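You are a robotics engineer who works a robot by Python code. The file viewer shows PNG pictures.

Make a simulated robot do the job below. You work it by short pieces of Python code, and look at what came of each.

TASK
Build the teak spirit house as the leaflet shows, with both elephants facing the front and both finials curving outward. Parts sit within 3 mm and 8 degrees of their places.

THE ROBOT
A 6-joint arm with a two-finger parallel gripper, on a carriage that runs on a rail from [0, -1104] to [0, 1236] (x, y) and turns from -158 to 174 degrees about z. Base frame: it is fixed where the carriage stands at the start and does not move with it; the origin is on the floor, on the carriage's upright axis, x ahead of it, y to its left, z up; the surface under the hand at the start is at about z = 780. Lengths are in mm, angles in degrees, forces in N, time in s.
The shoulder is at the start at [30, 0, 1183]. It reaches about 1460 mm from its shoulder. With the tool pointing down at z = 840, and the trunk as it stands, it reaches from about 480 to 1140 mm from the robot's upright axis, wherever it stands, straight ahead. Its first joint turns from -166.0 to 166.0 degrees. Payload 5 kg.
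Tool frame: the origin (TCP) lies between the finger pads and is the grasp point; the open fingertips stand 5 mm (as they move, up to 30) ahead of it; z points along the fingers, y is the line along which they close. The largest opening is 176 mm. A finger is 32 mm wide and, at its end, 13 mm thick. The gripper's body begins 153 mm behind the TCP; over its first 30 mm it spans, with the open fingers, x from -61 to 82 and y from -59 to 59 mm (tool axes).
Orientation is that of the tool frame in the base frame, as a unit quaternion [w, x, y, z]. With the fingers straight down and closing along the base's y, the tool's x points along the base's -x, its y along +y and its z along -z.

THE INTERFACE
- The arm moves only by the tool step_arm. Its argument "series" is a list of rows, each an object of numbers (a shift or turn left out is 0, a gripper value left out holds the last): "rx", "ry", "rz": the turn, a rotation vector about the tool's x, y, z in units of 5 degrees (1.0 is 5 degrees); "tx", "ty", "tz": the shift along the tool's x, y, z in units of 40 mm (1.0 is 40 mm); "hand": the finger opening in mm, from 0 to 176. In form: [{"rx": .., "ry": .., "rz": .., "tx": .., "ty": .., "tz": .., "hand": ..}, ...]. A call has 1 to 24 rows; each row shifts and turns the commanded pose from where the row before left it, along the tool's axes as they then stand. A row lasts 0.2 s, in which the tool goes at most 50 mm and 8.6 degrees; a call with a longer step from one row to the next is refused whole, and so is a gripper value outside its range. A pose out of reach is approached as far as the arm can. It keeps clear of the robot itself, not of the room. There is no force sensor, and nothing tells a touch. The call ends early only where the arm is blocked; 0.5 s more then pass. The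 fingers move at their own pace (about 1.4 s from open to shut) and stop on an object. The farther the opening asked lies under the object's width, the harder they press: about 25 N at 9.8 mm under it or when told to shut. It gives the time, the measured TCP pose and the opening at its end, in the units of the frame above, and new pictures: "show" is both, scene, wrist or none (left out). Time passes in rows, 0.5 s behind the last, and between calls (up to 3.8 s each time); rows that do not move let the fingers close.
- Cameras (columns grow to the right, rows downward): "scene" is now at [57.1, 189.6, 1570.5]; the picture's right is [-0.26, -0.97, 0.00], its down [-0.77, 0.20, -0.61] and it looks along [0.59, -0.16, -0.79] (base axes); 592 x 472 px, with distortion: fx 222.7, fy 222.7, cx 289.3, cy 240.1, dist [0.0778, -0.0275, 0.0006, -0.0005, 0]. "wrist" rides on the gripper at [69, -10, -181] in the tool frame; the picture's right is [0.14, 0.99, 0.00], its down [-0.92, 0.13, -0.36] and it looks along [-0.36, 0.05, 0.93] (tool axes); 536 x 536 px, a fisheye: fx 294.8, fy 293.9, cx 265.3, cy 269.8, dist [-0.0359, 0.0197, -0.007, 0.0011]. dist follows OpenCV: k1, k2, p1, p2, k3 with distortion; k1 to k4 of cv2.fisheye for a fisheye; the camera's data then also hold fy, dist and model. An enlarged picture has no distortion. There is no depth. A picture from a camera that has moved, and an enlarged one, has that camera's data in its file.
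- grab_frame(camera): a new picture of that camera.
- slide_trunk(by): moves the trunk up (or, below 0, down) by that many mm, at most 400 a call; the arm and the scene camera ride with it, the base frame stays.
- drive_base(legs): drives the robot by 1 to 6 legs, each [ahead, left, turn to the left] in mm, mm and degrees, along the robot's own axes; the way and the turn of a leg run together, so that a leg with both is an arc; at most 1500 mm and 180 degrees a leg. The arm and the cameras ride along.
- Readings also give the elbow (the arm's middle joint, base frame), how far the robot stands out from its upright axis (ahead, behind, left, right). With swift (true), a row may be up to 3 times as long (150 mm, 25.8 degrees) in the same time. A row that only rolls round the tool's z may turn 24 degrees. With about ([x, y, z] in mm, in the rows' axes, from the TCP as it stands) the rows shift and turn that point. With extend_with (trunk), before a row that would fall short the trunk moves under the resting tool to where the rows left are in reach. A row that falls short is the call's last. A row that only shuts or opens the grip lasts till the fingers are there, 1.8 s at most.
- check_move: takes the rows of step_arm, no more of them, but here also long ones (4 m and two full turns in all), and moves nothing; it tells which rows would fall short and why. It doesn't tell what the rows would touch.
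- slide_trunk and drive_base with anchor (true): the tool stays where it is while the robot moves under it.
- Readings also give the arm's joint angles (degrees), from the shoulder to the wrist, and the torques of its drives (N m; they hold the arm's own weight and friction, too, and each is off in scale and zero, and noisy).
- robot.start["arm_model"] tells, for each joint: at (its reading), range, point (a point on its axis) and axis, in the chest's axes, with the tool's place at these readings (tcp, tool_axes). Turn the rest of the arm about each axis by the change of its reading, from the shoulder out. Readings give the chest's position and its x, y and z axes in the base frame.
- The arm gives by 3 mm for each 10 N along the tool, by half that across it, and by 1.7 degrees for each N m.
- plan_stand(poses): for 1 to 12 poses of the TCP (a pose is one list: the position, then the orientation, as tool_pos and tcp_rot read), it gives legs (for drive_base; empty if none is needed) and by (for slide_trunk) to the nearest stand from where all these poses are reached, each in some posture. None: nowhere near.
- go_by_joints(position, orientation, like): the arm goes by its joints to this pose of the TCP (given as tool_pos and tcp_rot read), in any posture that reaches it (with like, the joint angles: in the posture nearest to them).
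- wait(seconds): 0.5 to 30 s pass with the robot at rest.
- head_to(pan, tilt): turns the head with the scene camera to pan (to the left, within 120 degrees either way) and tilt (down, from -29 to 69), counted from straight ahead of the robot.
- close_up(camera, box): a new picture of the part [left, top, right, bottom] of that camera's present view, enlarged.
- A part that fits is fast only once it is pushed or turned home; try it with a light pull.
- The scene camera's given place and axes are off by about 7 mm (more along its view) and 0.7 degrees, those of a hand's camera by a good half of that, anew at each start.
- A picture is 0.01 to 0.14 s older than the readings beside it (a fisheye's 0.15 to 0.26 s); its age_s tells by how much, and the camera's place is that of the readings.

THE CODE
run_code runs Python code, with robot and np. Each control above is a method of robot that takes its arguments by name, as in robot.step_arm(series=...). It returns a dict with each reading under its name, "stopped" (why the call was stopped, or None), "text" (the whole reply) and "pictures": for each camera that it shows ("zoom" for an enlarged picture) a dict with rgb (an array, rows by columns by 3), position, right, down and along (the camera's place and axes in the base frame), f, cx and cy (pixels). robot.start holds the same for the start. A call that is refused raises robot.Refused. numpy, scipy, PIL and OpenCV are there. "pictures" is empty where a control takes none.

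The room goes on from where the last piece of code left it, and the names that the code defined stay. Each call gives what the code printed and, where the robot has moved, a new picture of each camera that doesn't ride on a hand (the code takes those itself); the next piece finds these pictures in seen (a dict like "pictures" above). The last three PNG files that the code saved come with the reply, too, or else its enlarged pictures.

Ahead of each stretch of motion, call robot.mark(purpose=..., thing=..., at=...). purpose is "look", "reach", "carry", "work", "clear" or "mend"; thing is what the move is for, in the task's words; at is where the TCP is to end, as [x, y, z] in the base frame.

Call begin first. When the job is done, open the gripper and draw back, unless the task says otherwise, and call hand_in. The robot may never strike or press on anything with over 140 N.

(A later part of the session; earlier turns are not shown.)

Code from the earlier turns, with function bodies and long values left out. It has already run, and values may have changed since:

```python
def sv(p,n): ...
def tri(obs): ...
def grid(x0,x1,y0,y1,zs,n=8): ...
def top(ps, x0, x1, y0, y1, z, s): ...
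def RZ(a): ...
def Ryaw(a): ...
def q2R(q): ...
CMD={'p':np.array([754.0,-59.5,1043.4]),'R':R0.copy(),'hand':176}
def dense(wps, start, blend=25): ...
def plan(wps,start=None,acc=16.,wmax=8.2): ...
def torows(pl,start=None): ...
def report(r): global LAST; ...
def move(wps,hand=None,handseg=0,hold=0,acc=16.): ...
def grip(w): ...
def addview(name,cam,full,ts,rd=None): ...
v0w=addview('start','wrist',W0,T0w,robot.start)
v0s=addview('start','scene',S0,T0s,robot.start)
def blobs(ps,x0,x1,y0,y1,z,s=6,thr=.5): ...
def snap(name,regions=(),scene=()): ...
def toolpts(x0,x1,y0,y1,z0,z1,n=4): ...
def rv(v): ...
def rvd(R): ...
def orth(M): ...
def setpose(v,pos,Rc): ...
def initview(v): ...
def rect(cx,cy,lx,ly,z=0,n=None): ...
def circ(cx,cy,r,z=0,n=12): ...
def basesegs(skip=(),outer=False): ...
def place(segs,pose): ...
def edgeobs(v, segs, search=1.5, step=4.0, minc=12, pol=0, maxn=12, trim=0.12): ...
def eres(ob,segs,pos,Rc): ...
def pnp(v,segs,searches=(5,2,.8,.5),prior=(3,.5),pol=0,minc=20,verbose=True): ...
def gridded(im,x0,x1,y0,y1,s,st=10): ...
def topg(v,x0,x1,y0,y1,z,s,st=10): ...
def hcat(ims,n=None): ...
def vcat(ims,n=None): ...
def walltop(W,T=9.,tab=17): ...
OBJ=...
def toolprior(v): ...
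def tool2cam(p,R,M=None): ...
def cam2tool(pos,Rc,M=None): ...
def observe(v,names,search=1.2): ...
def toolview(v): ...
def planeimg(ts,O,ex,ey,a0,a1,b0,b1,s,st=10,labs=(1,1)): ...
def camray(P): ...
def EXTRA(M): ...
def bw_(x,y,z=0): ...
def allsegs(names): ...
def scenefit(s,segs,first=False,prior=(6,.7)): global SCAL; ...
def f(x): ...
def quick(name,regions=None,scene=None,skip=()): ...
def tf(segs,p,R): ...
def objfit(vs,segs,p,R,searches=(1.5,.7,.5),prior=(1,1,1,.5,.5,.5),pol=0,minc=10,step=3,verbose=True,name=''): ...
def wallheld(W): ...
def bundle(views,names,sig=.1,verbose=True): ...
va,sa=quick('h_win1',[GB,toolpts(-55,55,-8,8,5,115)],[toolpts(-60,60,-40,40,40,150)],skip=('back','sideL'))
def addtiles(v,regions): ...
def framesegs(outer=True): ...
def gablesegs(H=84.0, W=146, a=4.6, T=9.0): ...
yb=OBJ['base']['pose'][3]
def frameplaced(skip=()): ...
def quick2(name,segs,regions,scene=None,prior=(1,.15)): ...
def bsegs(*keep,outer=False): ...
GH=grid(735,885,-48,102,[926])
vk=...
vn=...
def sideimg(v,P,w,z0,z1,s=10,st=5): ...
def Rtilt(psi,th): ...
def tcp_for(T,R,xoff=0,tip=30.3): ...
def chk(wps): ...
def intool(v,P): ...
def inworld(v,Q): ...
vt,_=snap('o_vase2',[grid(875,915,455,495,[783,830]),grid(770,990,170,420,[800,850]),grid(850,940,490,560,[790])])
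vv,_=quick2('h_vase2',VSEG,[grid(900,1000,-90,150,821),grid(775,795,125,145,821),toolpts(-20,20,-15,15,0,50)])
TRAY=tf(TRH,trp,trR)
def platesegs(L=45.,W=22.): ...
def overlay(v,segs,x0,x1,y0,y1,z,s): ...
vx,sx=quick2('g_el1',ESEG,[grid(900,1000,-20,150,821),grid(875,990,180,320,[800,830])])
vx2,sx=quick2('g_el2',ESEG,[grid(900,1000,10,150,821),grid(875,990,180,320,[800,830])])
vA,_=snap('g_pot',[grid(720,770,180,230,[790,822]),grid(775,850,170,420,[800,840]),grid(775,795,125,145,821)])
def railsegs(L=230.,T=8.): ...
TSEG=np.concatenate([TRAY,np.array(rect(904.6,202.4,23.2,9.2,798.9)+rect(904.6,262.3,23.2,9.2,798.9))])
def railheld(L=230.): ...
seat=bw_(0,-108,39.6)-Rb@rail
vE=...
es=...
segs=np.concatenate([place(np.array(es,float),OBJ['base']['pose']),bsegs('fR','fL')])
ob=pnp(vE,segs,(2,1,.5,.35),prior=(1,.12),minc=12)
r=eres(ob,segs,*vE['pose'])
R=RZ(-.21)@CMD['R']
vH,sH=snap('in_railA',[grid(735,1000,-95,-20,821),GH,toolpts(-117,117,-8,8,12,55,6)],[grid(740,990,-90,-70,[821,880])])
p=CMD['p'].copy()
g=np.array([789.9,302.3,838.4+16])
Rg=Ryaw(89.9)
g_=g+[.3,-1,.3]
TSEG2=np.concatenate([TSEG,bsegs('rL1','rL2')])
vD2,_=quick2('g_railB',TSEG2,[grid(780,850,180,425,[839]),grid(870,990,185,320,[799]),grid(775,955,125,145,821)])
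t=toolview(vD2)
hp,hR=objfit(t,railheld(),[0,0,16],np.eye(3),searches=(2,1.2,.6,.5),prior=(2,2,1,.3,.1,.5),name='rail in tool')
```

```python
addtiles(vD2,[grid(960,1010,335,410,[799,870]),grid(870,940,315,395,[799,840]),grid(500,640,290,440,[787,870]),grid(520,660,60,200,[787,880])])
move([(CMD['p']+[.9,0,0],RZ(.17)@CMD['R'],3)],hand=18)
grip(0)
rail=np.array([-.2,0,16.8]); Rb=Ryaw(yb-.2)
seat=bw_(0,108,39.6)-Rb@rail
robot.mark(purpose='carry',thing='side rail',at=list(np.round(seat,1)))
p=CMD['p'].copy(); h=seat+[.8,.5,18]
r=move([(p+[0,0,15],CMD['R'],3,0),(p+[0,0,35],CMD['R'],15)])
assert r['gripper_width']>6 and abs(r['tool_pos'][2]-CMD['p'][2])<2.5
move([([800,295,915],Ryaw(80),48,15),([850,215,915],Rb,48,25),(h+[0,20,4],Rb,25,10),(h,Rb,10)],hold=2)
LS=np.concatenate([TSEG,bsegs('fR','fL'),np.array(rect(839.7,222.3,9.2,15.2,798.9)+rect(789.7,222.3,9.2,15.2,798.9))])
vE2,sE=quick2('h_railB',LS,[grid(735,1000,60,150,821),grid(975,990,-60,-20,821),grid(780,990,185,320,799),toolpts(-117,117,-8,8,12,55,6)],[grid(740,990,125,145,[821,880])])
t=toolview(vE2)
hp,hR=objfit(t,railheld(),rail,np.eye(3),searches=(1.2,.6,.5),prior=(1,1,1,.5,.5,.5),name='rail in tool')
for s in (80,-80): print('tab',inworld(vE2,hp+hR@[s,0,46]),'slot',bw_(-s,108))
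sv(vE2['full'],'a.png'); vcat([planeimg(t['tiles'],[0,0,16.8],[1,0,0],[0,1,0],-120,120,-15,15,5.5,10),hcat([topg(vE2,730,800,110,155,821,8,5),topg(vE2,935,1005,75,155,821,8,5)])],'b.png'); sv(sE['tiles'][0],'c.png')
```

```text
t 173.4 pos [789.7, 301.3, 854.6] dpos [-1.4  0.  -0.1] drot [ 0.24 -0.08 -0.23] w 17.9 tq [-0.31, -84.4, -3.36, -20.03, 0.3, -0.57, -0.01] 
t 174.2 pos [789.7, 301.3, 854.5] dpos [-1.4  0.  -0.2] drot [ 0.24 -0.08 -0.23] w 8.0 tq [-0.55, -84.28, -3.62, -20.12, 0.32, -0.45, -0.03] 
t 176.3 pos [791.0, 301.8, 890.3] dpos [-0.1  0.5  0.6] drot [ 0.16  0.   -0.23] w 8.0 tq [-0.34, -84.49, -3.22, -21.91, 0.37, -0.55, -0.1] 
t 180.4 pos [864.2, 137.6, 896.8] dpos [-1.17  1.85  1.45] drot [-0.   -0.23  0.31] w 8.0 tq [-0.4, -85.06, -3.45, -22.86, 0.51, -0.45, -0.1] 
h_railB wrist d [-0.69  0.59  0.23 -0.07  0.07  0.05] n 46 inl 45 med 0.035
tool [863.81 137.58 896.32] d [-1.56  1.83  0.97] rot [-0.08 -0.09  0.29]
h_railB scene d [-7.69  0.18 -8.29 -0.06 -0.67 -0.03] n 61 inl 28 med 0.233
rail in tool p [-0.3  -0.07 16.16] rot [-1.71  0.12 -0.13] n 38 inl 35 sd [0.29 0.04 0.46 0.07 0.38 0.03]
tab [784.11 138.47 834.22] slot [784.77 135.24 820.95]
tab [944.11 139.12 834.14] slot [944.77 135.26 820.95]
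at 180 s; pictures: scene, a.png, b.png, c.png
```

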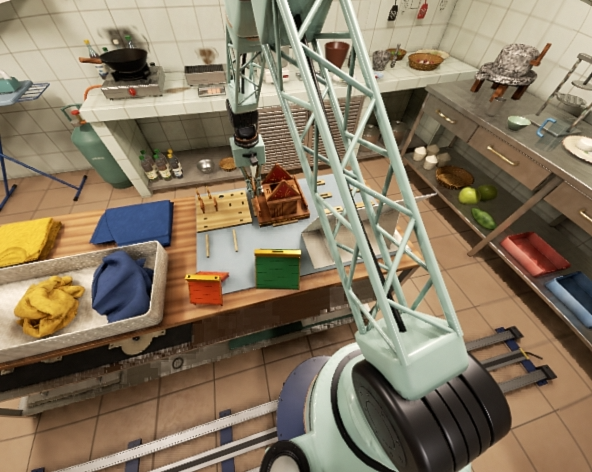

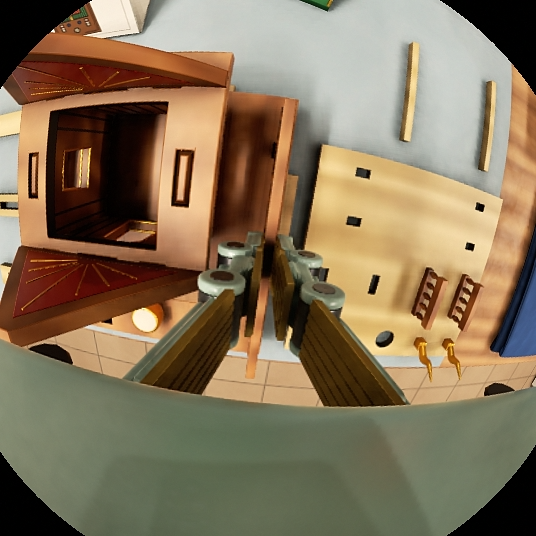

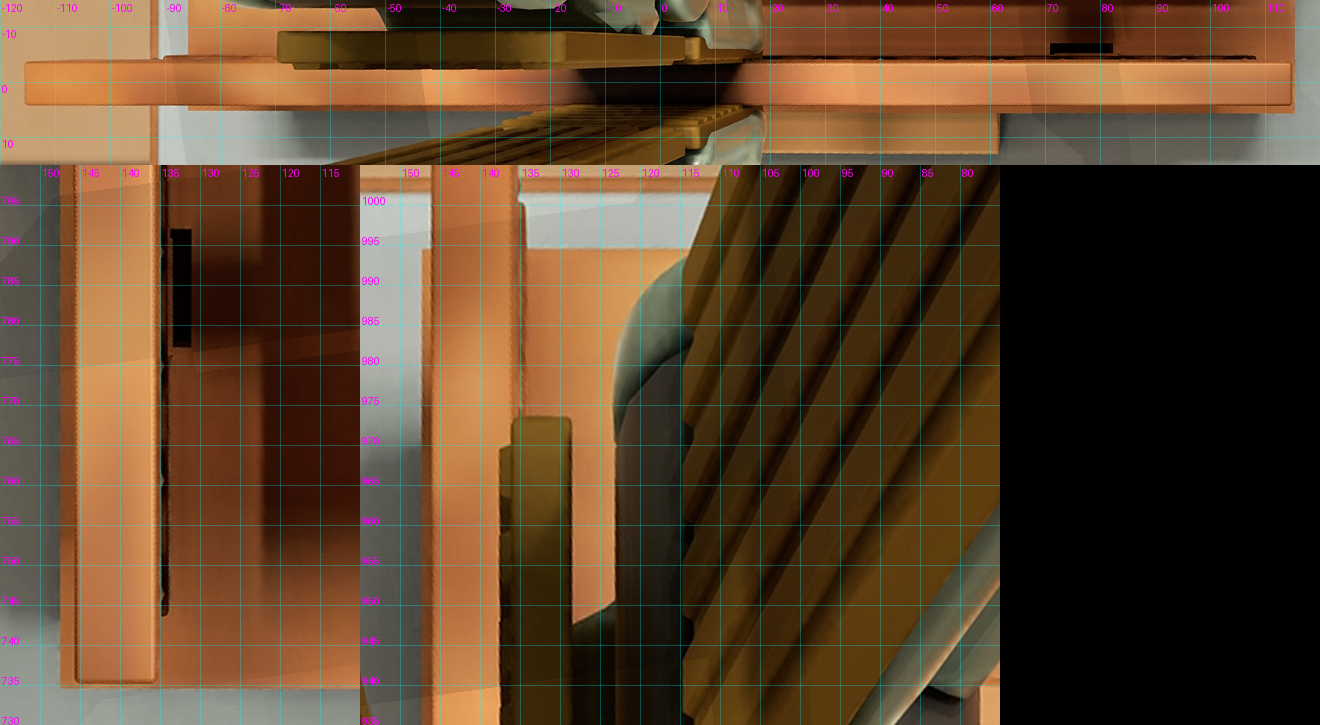

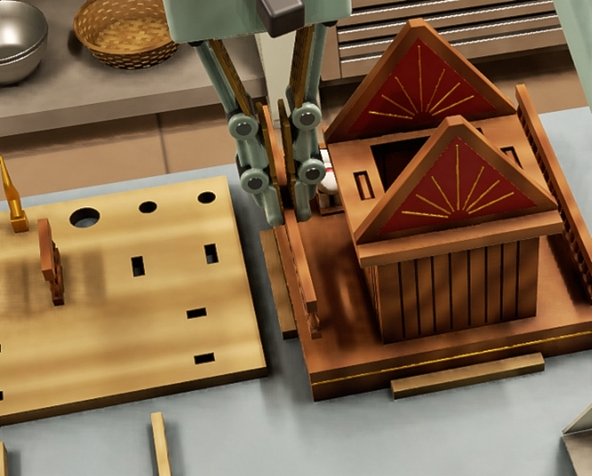

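```python
robot.mark(purpose='work',thing='side rail',at=list(np.round(seat,1)))
p=CMD['p']+[.6,-2.3,0]; R=RZ(-.27)@CMD['R']
move([(p+[0,0,-5],R,3)],hold=2)
vH2,_=quick2('h_railB2',LS,[grid(735,1000,60,150,821),grid(975,990,-60,-20,821),grid(780,990,185,320,799)])
hR2=rv([0,0,-.13]); tabs=[inworld(vH2,np.array([-.3,.2,16.5])+hR2@[s,0,46])-bw_(-s,108) for s in (80,-80)]; print(tabs)
e=-(tabs[0]+tabs[1])/2; e[2]=0
if np.abs(e).max()<.9:
    p=CMD['p']+e*.8
    move([(p+[0,0,-1],R,2,.5),(p+[0,0,-16],R,3.5)],hold=2)
    vI,sI=quick2('in_railB',LS,[grid(735,1000,60,150,821),grid(780,990,185,320,799),toolpts(-117,117,-8,8,12,55,6)],[grid(740,990,125,145,[821,880])])
    t=toolview(vI); vcat([planeimg(t['tiles'],[0,0,16.5],[1,0,0],[0,1,0],-120,120,-15,15,5.5,10),planeimg(t['tiles'],[0,0,56.1],[1,0,0],[0,1,0],-135,135,-15,15,4.9,10)],'b.png'); sv(sI['tiles'][0],'c.png')
```

```text
t 181.4 pos [865.3, 133.5, 889.1] dpos [-0.67  0.05 -1.25] drot [-0.23 -0.11  0.01] w 8.0 tq [-0.93, -85.72, -4.0, -22.64, 0.38, -0.41, 0.0] 
h_railB2 wrist d [-1.54  1.52  0.1  -0.05 -0.09 -0.02] n 50 inl 48 med 0.06
tool [863.85 135.04 890.37] d [-2.11  1.59  0.02] rot [-0.17 -0.18  0.05]
[array([-0.41,  0.21,  6.67]), array([-0.42, -0.6 ,  7.17])]
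t 182.8 pos [865.5, 133.7, 875.6] dpos [-0.8   0.1   1.25] drot [-0.12 -0.11  0.12] w 8.0 tq [-0.3, -82.76, -3.71, -21.95, 0.25, -0.22, -0.13] 
in_railB wrist d [-1.39  0.9   0.76  0.04 -0.07 -0.03] n 44 inl 44 med 0.064
tool [864.55 135.21 876.2 ] d [-1.75  1.61  1.86] rot [-0.03 -0.14  0.13]
in_railB scene d [ -1.28 -11.55  -4.12   0.36  -0.25   0.32] n 54 inl 28 med 0.171
at 183 s; pictures: scene, b.png, c.png
```

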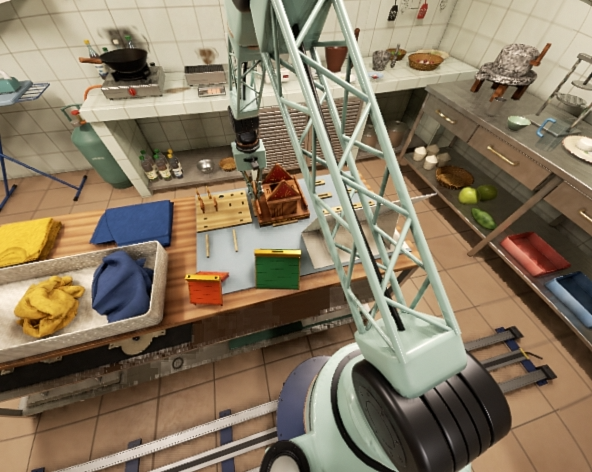

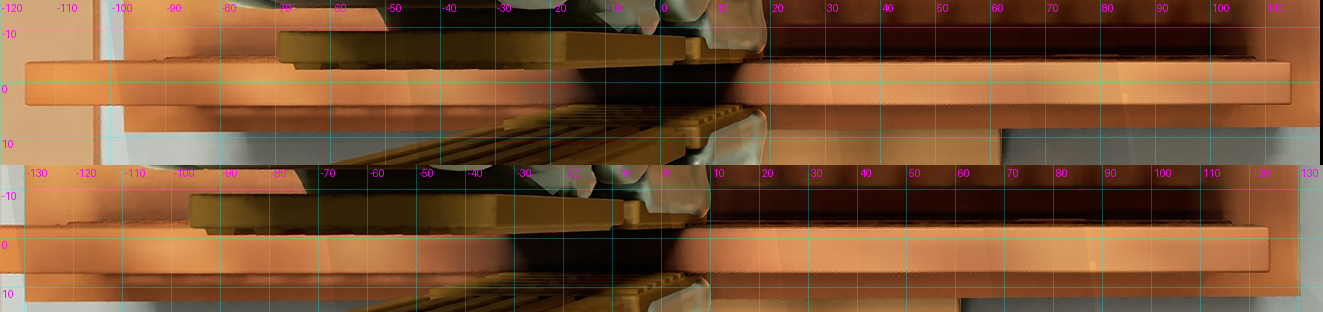

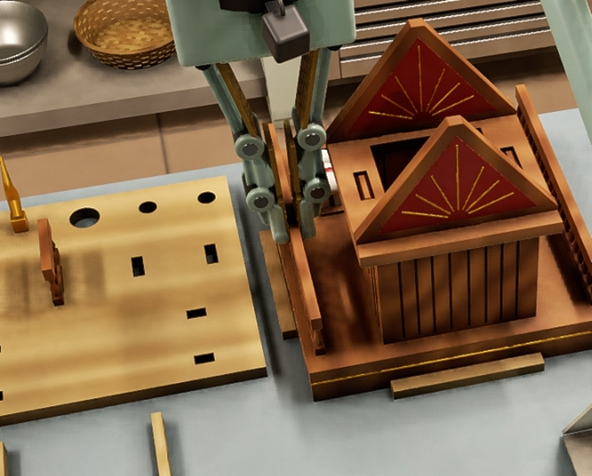

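```python
def fsegs(L=60.): return np.array(rect(0,0,L,8))
FR=[objfit([va,vx,vx2,vD2,vv,vt],fsegs(),[904.7,y,838.4],np.eye(3),searches=(1.5,.8,.5),prior=(2,2,2,.01,.01,.3),name='front rail',step=2.5) for y in (322.3,382.3)]
p=CMD['p'].copy()
robot.mark(purpose='clear',thing='side rail',at=[875,160,902])
move([(p+[0,0,1.6],CMD['R'],3)]); grip(12); p=CMD['p'].copy()
g=FR[0][0]+[0,0,14]; Rg=Ryaw(-.1)
robot.mark(purpose='reach',thing='front rail',at=list(np.round(g,1)))
g_=g+[.6,-.8,0]
move([(p+[0,0,20],CMD['R'],10,3),(p+[4,22,26],CMD['R'],30,12),(g_+[0,-10,50],Rg,48,25),(g_,Rg,18)],hand=28,handseg=2,hold=2)
TS3=np.concatenate([TSEG,np.array(sum([rect(x,y,9.2,15.2,798.9) for x in (839.7,789.7) for y in (222.3,382.3)],[]))])
TREG=grid(780,990,185,400,799)
vJ,_=quick2('g_fr1',TS3,[TREG,toolpts(-32,32,-6,6,14,54)])
def fheld(): return np.array(rect(0,0,60,8),float)
t=toolview(vJ); hp,hR=objfit(t,fheld(),[0,0,14],np.eye(3),searches=(2,1.2,.6,.5),prior=(2,2,.5,.1,.1,.5),name='rail in tool',step=2)
print(intool(vJ,FR[0][0]))
sv(vJ['full'],'a.png'); planeimg(t['tiles'],[0,0,14],[1,0,0],[0,1,0],-45,55,-20,20,12,5).save('b.png')
```

```text
front rail p [904.49 322.48 838.8 ] rot [ 0.    0.   -0.04] n 25 inl 21 sd [0.06 0.08 0.17 0.01 0.01 0.13]
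front rail p [904.16 380.11 838.59] rot [-0.   -0.    0.43] n 66 inl 44 sd [0.08 0.08 0.08 0.01 0.01 0.11]
t 183.2 pos [865.5, 133.7, 875.6] dpos [-0.8   0.1  -0.35] drot [-0.12 -0.11  0.12] w 8.0 tq [-0.88, -85.96, -4.01, -22.44, 0.22, -0.35, -0.01] 
t 183.8 pos [865.4, 133.6, 875.5] dpos [-0.9  -0.   -0.45] drot [-0.12 -0.11  0.12] w 11.9 tq [-0.34, -85.13, -3.86, -22.22, 0.32, -0.35, -0.06] 
t 186.6 pos [903.1, 321.4, 852.8] dpos [-1.99 -0.28 -0.  ] drot [ 0.11  0.11 -0.24] w 28.3 tq [-0.26, -93.57, -3.27, -24.85, 0.38, -0.47, -0.05] 
g_fr1 wrist d [-0.25  0.1  -0.5  -0.    0.17 -0.05] n 68 inl 68 med 0.071
tool [903.27 322.2  852.54] d [-1.82  0.52 -0.26] rot [ 0.05  0.27 -0.15]
rail in tool p [-1.65 -0.   14.21] rot [0.   0.01 0.  ] n 2 inl 2 sd [0.15 2.   0.38 0.1  0.1  0.5 ]
[-1.28  0.27 13.73]
at 187 s; pictures: scene, a.png, b.png
```

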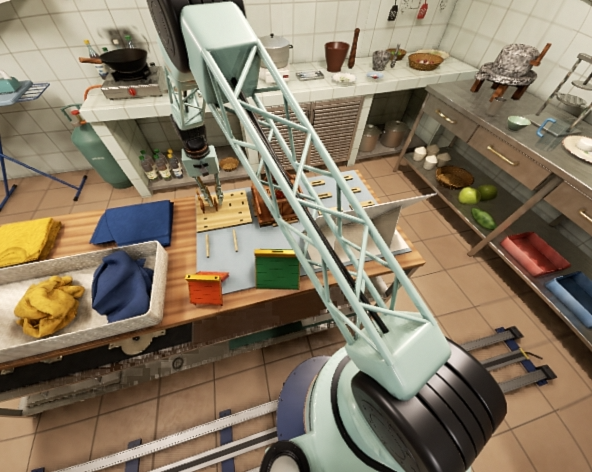

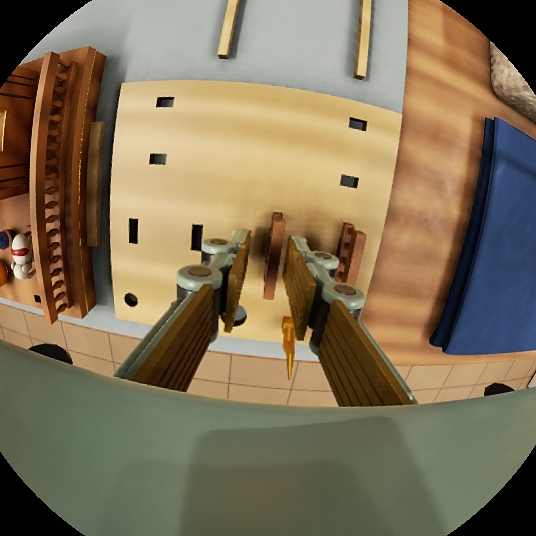

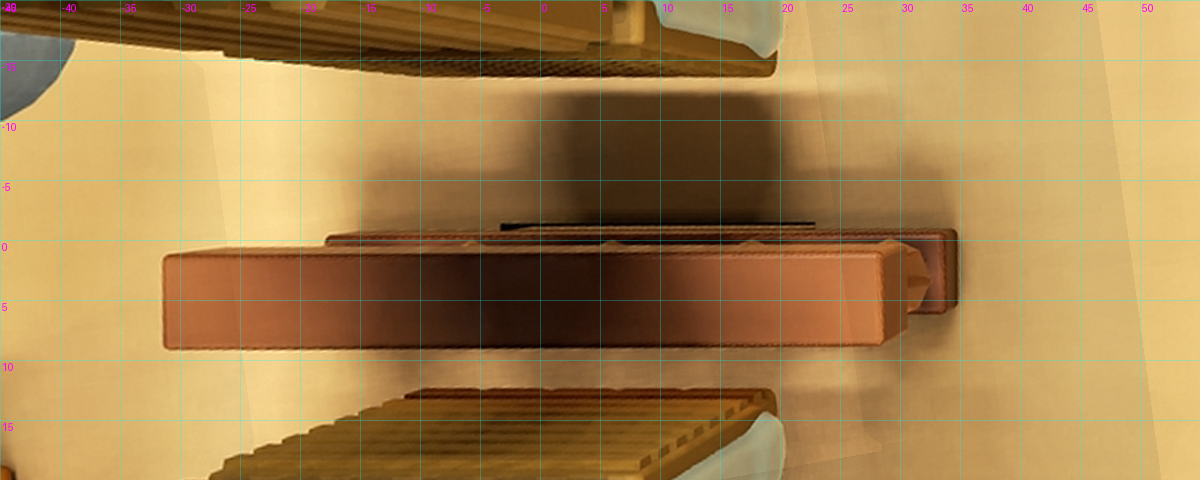

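```python
FR=[objfit([va,vx,vx2,vD2,vv,vt],fsegs(),[904.7,y,838.4],np.eye(3),searches=(2.5,1.5,.8,.5),prior=(2,2,2,.01,.01,.3),name='front rail',step=2.5) for y in (327.2,385.5)]
move([(CMD['p']+[1.4,4.9,0],RZ(.2)@CMD['R'],4)],hand=20,hold=2)
vJ,_=quick2('g_fr1b',TS3,[TREG,toolpts(-32,32,-6,6,14,54)])
t=toolview(vJ); hp,hR=objfit(t,fheld(),[0,0,14],np.eye(3),searches=(2,1.2,.6,.5),prior=(2,2,.5,.1,.1,.5),name='rail in tool',step=2)
vcat([planeimg(t['tiles'],[0,0,14],[1,0,0],[0,1,0],-45,55,-15,15,12,5),hcat([topg(v,865,945,315,400,838.4,5,5) for v in (vD2,vt,vJ)])],'b.png')
```

```text
front rail p [904.41 327.17 839.24] rot [-0.    0.    0.34] n 159 inl 92 sd [0.04 0.02 0.03 0.01 0.01 0.08]
front rail p [904.41 386.95 839.32] rot [-0.   -0.    0.37] n 152 inl 95 sd [0.04 0.02 0.03 0.01 0.01 0.07]
t 187.4 pos [906.3, 327.1, 853.9] dpos [-0.19  0.52  1.1 ] drot [0.11 0.34 0.13] w 19.9 tq [-0.49, -93.47, -3.79, -24.18, 0.35, -0.49, -0.01] 
g_fr1b wrist d [-0.72  0.18  0.07 -0.    0.    0.02] n 68 inl 68 med 0.034
tool [905.57 327.22 853.22] d [-0.92  0.64  0.42] rot [0.04 0.18 0.16]
rail in tool p [ 0.82  0.05 14.78] rot [0.   0.04 0.2 ] n 30 inl 24 sd [0.11 0.03 0.29 0.1  0.1  0.14]
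at 187 s; pictures: scene, b.png
```

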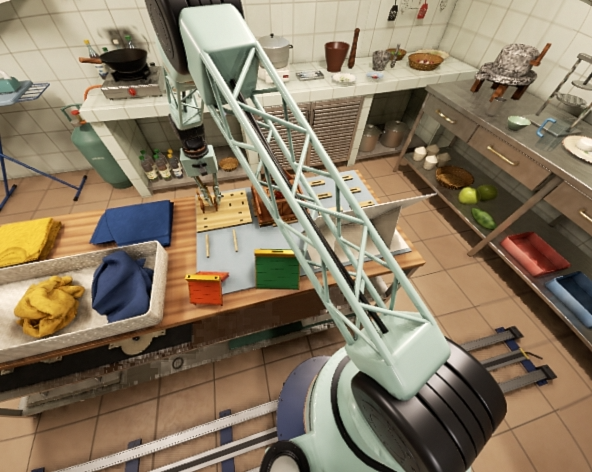

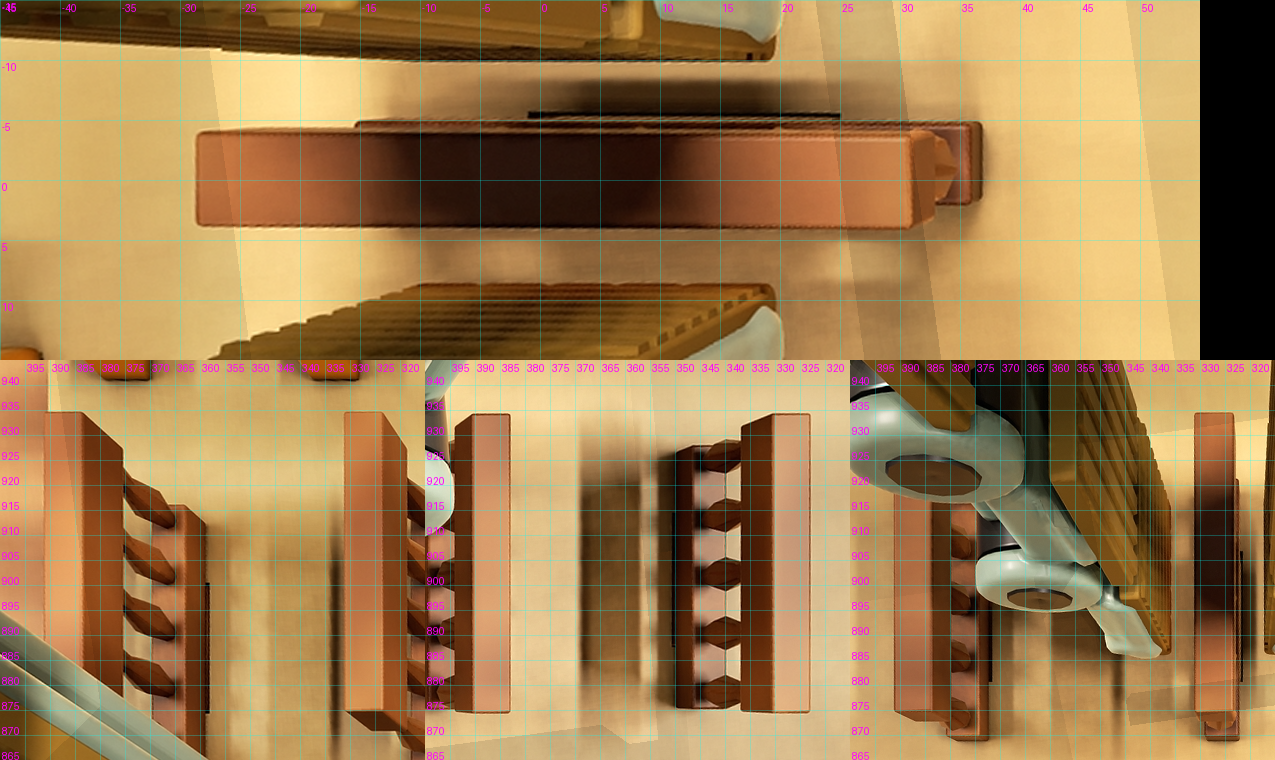

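```python
grip(0)
fr=np.array([1.1,0,14.2]); Rb=Ryaw(90+yb-.05)
seat=bw_(118,-68,40)-Rb@fr
robot.mark(purpose='carry',thing='front rail',at=list(np.round(seat,1)))
p=CMD['p'].copy(); h=seat+[.3,-.5,17]
r=move([(p+[0,0,15],CMD['R'],4,0),(p+[0,0,40],CMD['R'],20)])
assert r['gripper_width']>6 and abs(r['tool_pos'][2]-CMD['p'][2])<2.5
move([([908,310,940],CMD['R'],48,25),([985,170,942],Ryaw(50),48,50),(h+[2,6,42],Rb,48,20),(h,Rb,12)],hold=2)
es=[([130,-120,0],[130,-70,0]),([130,-40,0],[130,120,0]),([100,-120,0],[130,-120,0]),([122.3,-83.3,0],[122.3,-52.7,0])]
FS=np.concatenate([place(np.array(es,float),OBJ['base']['pose']),bsegs('fL')])
def quick3(name,segs,regions,scene=None):
    v,s=snap(name,regions,scene or []); initview(v); setpose(v,*tool2cam(*toolprior(v)))
    v['ob']=pnp(v,segs,(2.5,1,.5,.4),prior=(1,.1))
    tp,tR=cam2tool(*v['pose']); print('tool',tp,'d',tp-CMD['p'],'rot',rvd(tR@CMD['R'].T)); v['tool']=(tp,tR); return v,s
vK,_=quick3('h_fr1',FS,[grid(900,1000,-95,150,821),toolpts(-32,32,-6,6,14,70),grid(845,985,-250,-160,[799])])
t=toolview(vK); zb=vK['tool'][0][2]-820.95
sv(vK['full'],'a.png'); vcat([planeimg(t['tiles'],[0,0,14.2],[1,0,0],[0,1,0],-45,55,-15,15,12,5),planeimg(t['tiles'],[0,0,zb],[1,0,0],[0,1,0],-45,55,-15,15,12,5),topg(vK,970,1000,-100,0,821,12,5)],'b.png')
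print('tab',inworld(vK,fr+[0,0,46]),'slot',bw_(118,-68))
```

```text
t 188.2 pos [906.3, 327.2, 853.7] dpos [-0.19  0.62  0.9 ] drot [0.11 0.34 0.13] w 8.0 tq [-0.09, -93.69, -3.49, -25.42, 0.42, -0.34, -0.1] 
t 190.1 pos [906.3, 326.7, 893.6] dpos [-0.19  0.12  0.8 ] drot [-0.    0.46  0.13] w 8.0 tq [-0.8, -93.74, -3.57, -26.25, 0.48, -0.47, -0.11] 
t 194.3 pos [983.2, -38.5, 891.2] dpos [ 0.12  1.64 -0.95] drot [ 0.16 -0.   -0.28] w 8.0 tq [-0.52, -94.58, -4.15, -27.28, 0.37, -0.43, -0.15] 
h_fr1 wrist d [-0.52  0.98 -0.32  0.02  0.02 -0.11] n 39 inl 36 med 0.015
tool [982.25 -37.6  891.3 ] d [-0.83  2.54 -0.85] rot [ 0.14 -0.02 -0.21]
tab [982.26 -38.56 831.09] slot [982.78 -40.74 820.95]
at 194 s; pictures: scene, a.png, b.png
```

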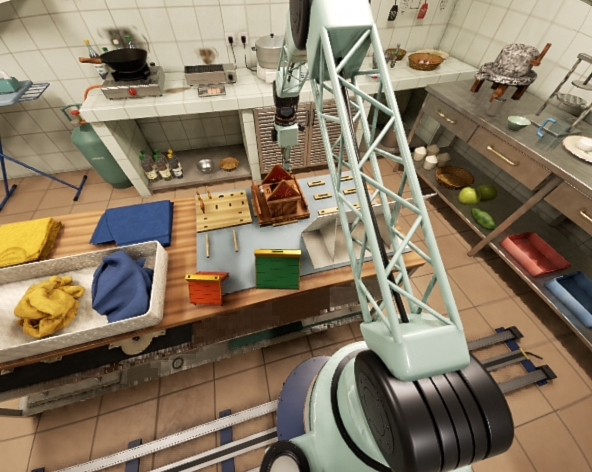

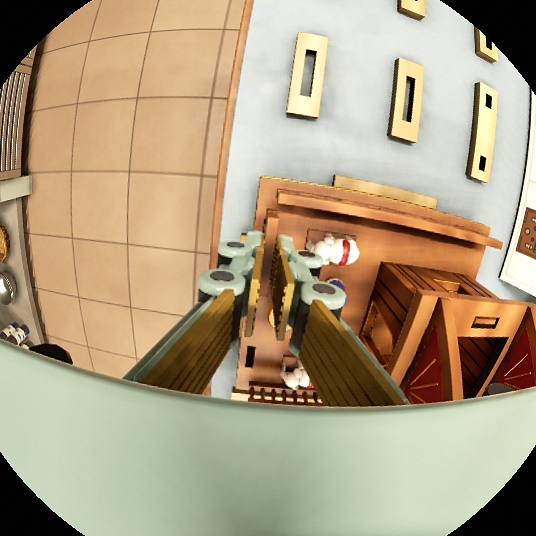

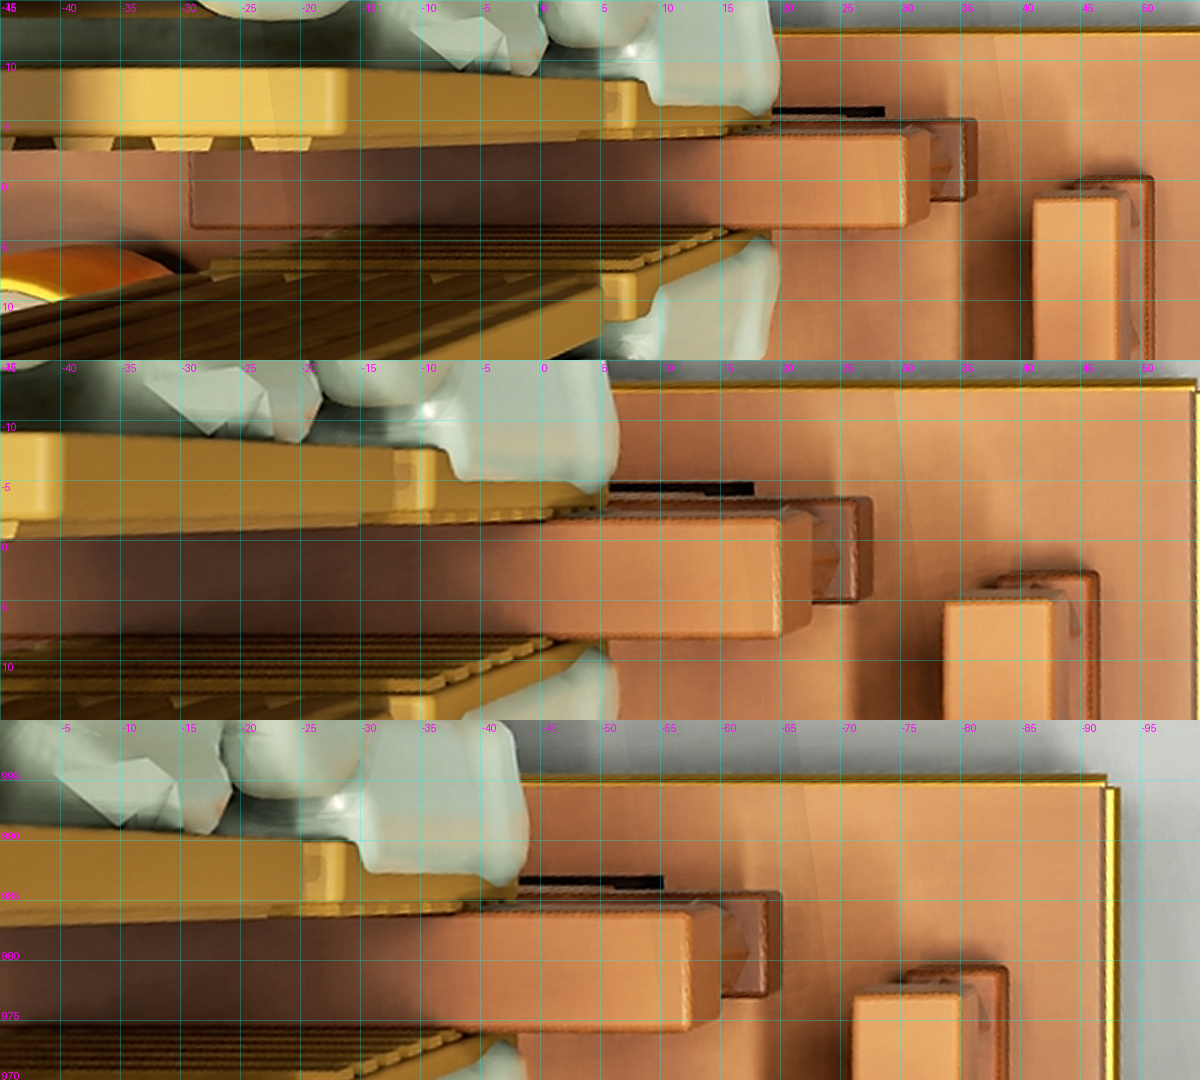

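```python
robot.mark(purpose='work',thing='front rail',at=list(np.round(seat,1)))
p=CMD['p']+[.55,-1.75,0]; R=RZ(.2)@CMD['R']
move([(p+[0,0,-1.5],R,2,.5),(p+[0,0,-18.3],R,4)],hold=2)
vL,_=quick3('in_fr1',FS,[grid(900,1000,-95,150,821),toolpts(-32,32,-6,6,14,70)])
t=toolview(vL); vcat([planeimg(t['tiles'],[0,0,14.2],[1,0,0],[0,1,0],-45,55,-15,15,12,5),planeimg(t['tiles'],[0,0,54.2],[1,0,0],[0,1,0],-45,55,-15,15,12,5)],'b.png')
print('shoulder',inworld(vL,fr+[0,0,40]))
```

```text
t 196.0 pos [981.9, -41.2, 873.9] dpos [-1.73  0.69  0.05] drot [ 0.08 -0.08  0.17] w 8.0 tq [2.1, -91.42, -3.61, -24.9, 0.0, -0.3, -0.09] 
in_fr1 wrist d [-0.08  1.45 -0.75  0.02  0.   -0.05] n 36 inl 36 med 0.02
tool [982.27 -39.58 873.94] d [-1.37  2.31  0.09] rot [ 0.13 -0.07  0.08]
shoulder [982.33 -40.56 819.74]
at 196 s; pictures: scene, b.png
```

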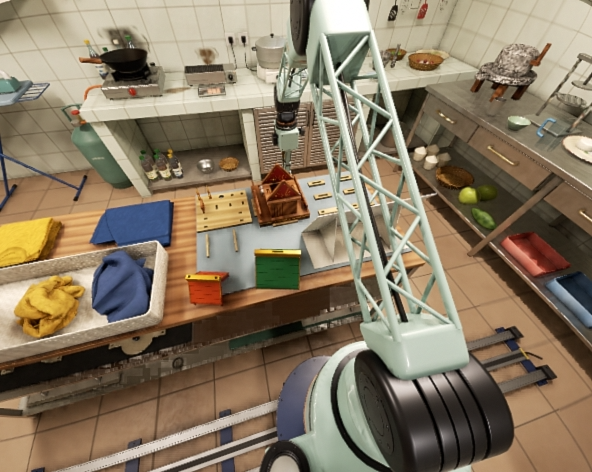

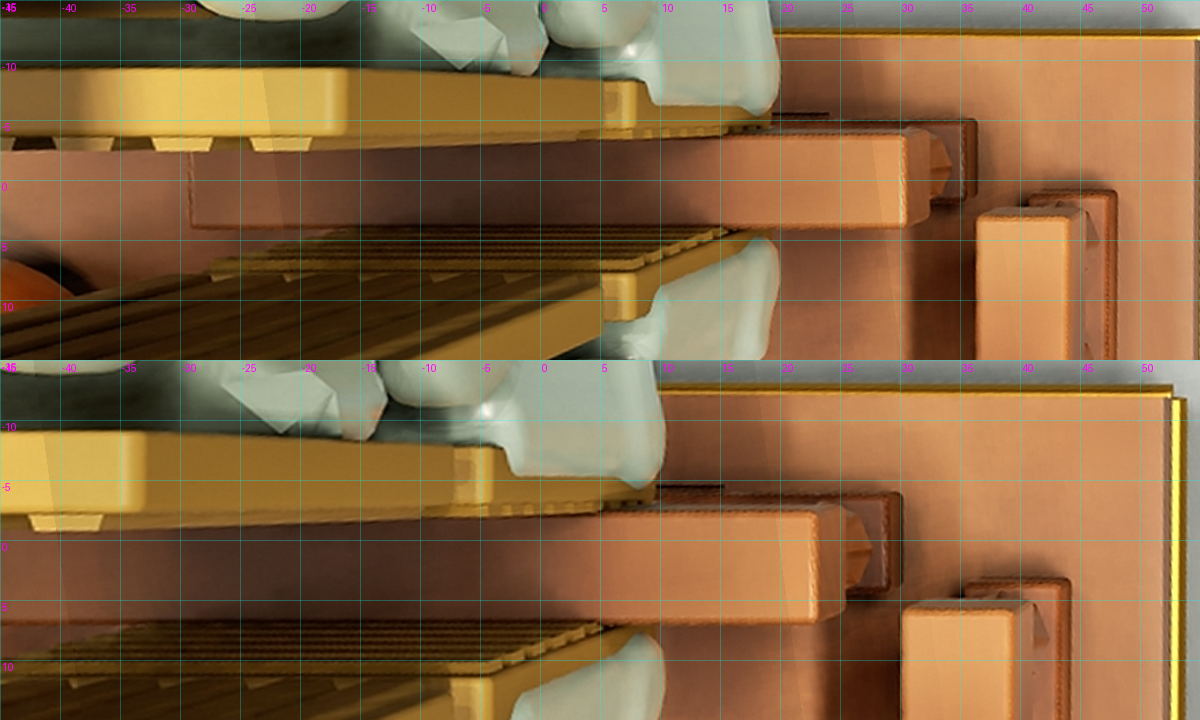

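```python
p=CMD['p'].copy()
robot.mark(purpose='clear',thing='front rail',at=[round(p[0],1),round(p[1],1),925])
grip(22)
g=np.array([904.5,387.1,838.9+14]); Rg=Ryaw(0)
robot.mark(purpose='reach',thing='front rail',at=list(np.round(g,1)))
g_=g+[.8,-.6,0]
move([(p+[0,0,52],CMD['R'],30,15),([975,180,930],Ryaw(50),48,60),(g_+[0,-5,60],Rg,48,25),(g_,Rg,18)],hand=28,handseg=1,hold=2)
vM,_=quick2('g_fr2',TS3,[TREG,toolpts(-32,32,-6,6,14,54)])
t=toolview(vM); hp,hR=objfit(t,fheld(),[0,0,14],np.eye(3),searches=(2.5,1.2,.6,.5),prior=(2,2,.5,.1,.1,.5),name='rail in tool',step=2)
sv(vM['full'],'a.png'); planeimg(t['tiles'],[0,0,14],[1,0,0],[0,1,0],-45,55,-15,15,12,5).save('b.png')
```

```text
t 196.8 pos [983.3, -41.4, 873.0] dpos [-0.33  0.49 -0.85] drot [ 0.24 -0.08  0.17] w 22.0 tq [-0.26, -93.62, -3.61, -25.67, 0.35, -0.49, -0.08] 
t 201.3 pos [903.2, 386.9, 853.7] dpos [-2.1  0.4  0.8] drot [0.23 0.34 0.11] w 27.9 tq [-0.62, -95.73, -2.94, -26.03, 0.32, -0.59, -0.07] 
g_fr2 wrist d [-0.72 -0.47 -0.07 -0.01  0.06  0.09] n 79 inl 78 med 0.037
tool [903.48 386.73 853.44] d [-1.82  0.23  0.54] rot [0.14 0.23 0.18]
rail in tool p [-1.26  0.46 14.77] rot [-0.    0.04  0.17] n 30 inl 22 sd [0.12 0.03 0.31 0.1  0.1  0.12]
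at 201 s; pictures: scene, a.png, b.png
```

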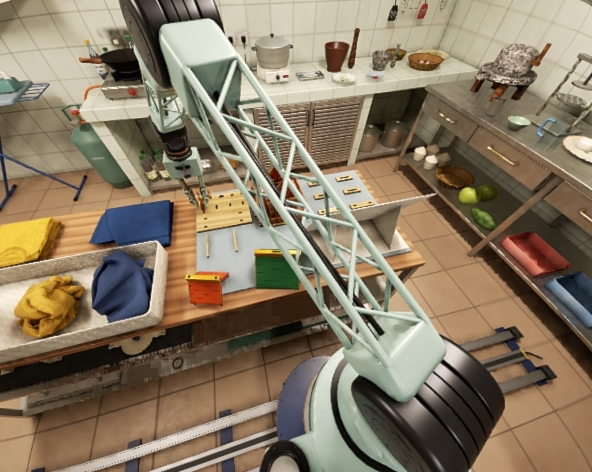

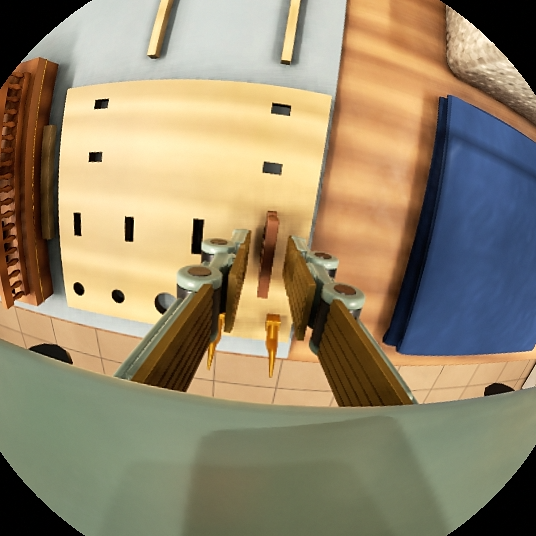

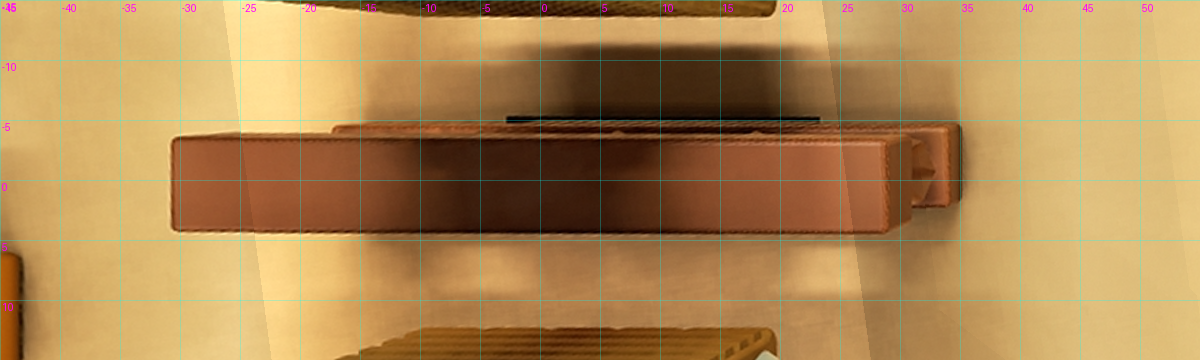

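```python
addtiles(vM,[grid(960,1010,335,410,[799,870])])
grip(0)
fr=np.array([-1.0,0,14.4]); Rb=Ryaw(90+yb+.1)
seat=bw_(118,68,40)-Rb@fr
robot.mark(purpose='carry',thing='front rail',at=list(np.round(seat,1)))
p=CMD['p'].copy(); h=seat+[1,-1.5,17.5]
r=move([(p+[0,0,15],CMD['R'],4,0),(p+[0,0,40],CMD['R'],20)])
assert r['gripper_width']>6 and abs(r['tool_pos'][2]-CMD['p'][2])<2.5
move([([906,360,938],CMD['R'],48,25),([965,215,942],Ryaw(55),48,50),(h+[0,6,42],Rb,48,20),(h,Rb,12)],hold=2)
es=[([130,-120,0],[130,60,0]),([130,95,0],[130,120,0]),([122.3,83.3,0],[122.3,52.7,0])]
FS2=np.concatenate([place(np.array(es,float),OBJ['base']['pose']),TRAY])
vN,_=quick3('h_fr2',FS2,[grid(900,1000,-95,150,821),toolpts(-32,32,-6,6,14,70),grid(960,990,185,315,799)])
t=toolview(vN); zb=vN['tool'][0][2]-820.95; print(zb)
sv(vN['full'],'a.png'); vcat([planeimg(t['tiles'],[0,0,14.4],[1,0,0],[0,1,0],-45,55,-15,15,12,5),planeimg(t['tiles'],[0,0,zb],[1,0,0],[0,1,0],-45,55,-15,15,12,5)],'b.png')
print('tab',inworld(vN,fr+[0,0,46]),'slot',bw_(118,68))
```

```text
t 202.0 pos [903.2, 386.8, 853.5] dpos [-2.1  0.3  0.6] drot [0.23 0.34 0.11] w 8.0 tq [-0.12, -94.59, -3.94, -26.37, 0.42, -0.55, -0.05] 
t 203.9 pos [906.3, 386.9, 893.0] dpos [1.  0.4 0.1] drot [0.23 0.34 0.11] w 8.0 tq [-0.4, -95.8, -2.81, -27.38, 0.39, -0.37, 0.0] 
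t 208.1 pos [981.6, 92.1, 892.0] dpos [-2.17 -0.66 -0.85] drot [-0.16 -0.16  0.06] w 8.0 tq [-0.11, -94.63, -3.85, -27.03, 0.41, -0.53, -0.14] 
h_fr2 wrist d [ 0.06  0.52  0.18 -0.05  0.   -0.02] n 56 inl 55 med 0.038
tool [982.22  92.97 892.74] d [-1.55  0.21 -0.11] rot [-0.15 -0.06  0.08]
71.7900814474176
tab [982.28  93.8  832.34] slot [982.77  95.26 820.95]
at 208 s; pictures: scene, a.png, b.png
```

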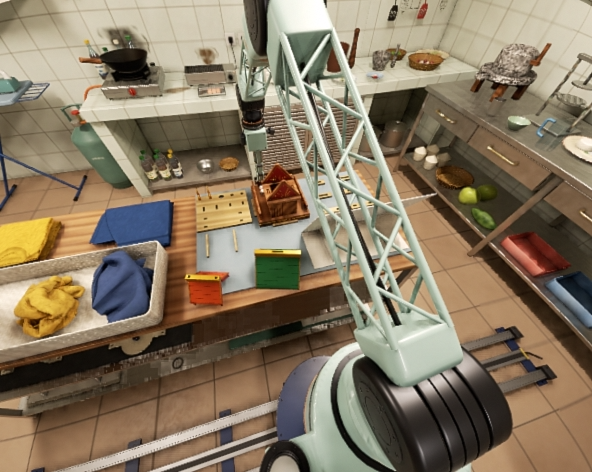

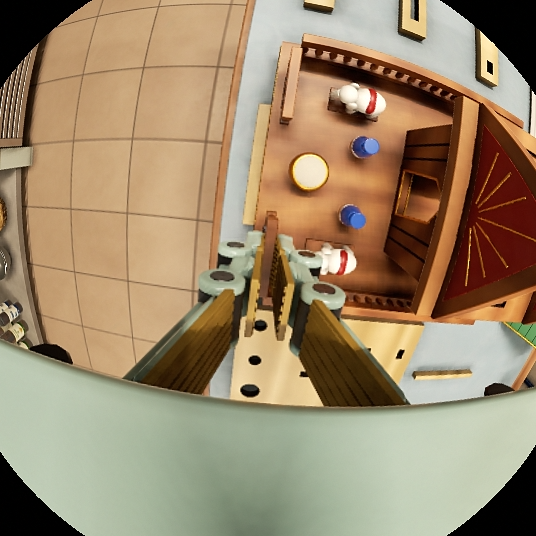

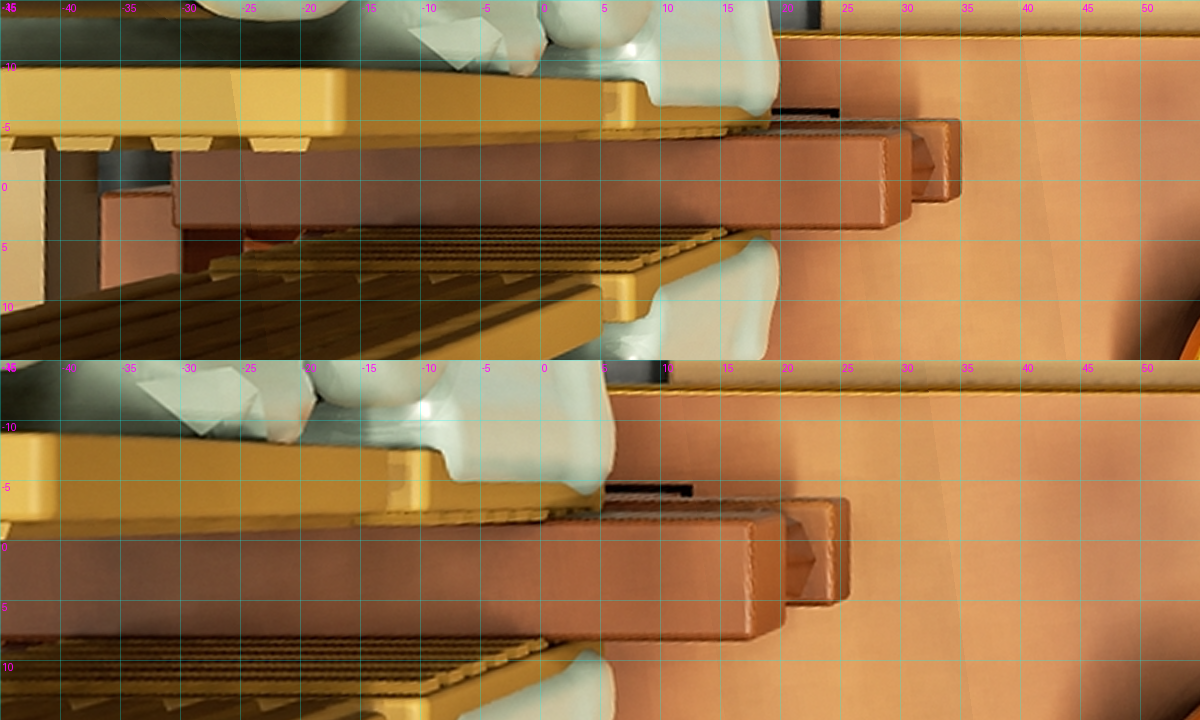

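```python
addtiles(vN,[grid(900,990,-90,115,[825,860])])
robot.mark(purpose='work',thing='front rail',at=list(np.round(seat,1)))
p=CMD['p']+[.4,1.45,0]; R=CMD['R']
move([(p+[0,0,-1.5],R,2,.5),(p+[0,0,-19.8],R,4)],hold=2)
vO,_=quick3('in_fr2',FS2,[grid(900,1000,-95,150,821),toolpts(-32,32,-6,6,14,70),grid(960,990,185,315,799)])
print('shoulder',inworld(vO,fr+[0,0,40]))
hcat([topg(v,480,680,-10,220,895,2.6,20) for v in (v0w,vk)],'a.png')
hcat([topg(v,480,680,-10,220,895,2.6,20) for v in (v0s,vn)],'b.png')
hcat([topg(v,480,700,-10,220,787,2.6,20) for v in (vA,v0s)],'c.png')
```

```text
t 209.8 pos [982.9, 93.3, 875.0] dpos [-1.27 -0.91  1.95] drot [-0.16 -0.16  0.06] w 8.0 tq [-0.85, -89.26, -4.01, -24.26, 0.57, -0.53, 0.02] 
in_fr2 wrist d [-0.17  1.08  0.33 -0.07  0.02 -0.04] n 48 inl 46 med 0.032
tool [982.9   94.98 874.98] d [-1.27  0.77  1.93] rot [-0.14 -0.04  0.08]
shoulder [982.93  95.84 820.57]
at 210 s; pictures: scene, a.png, b.png, c.png
```

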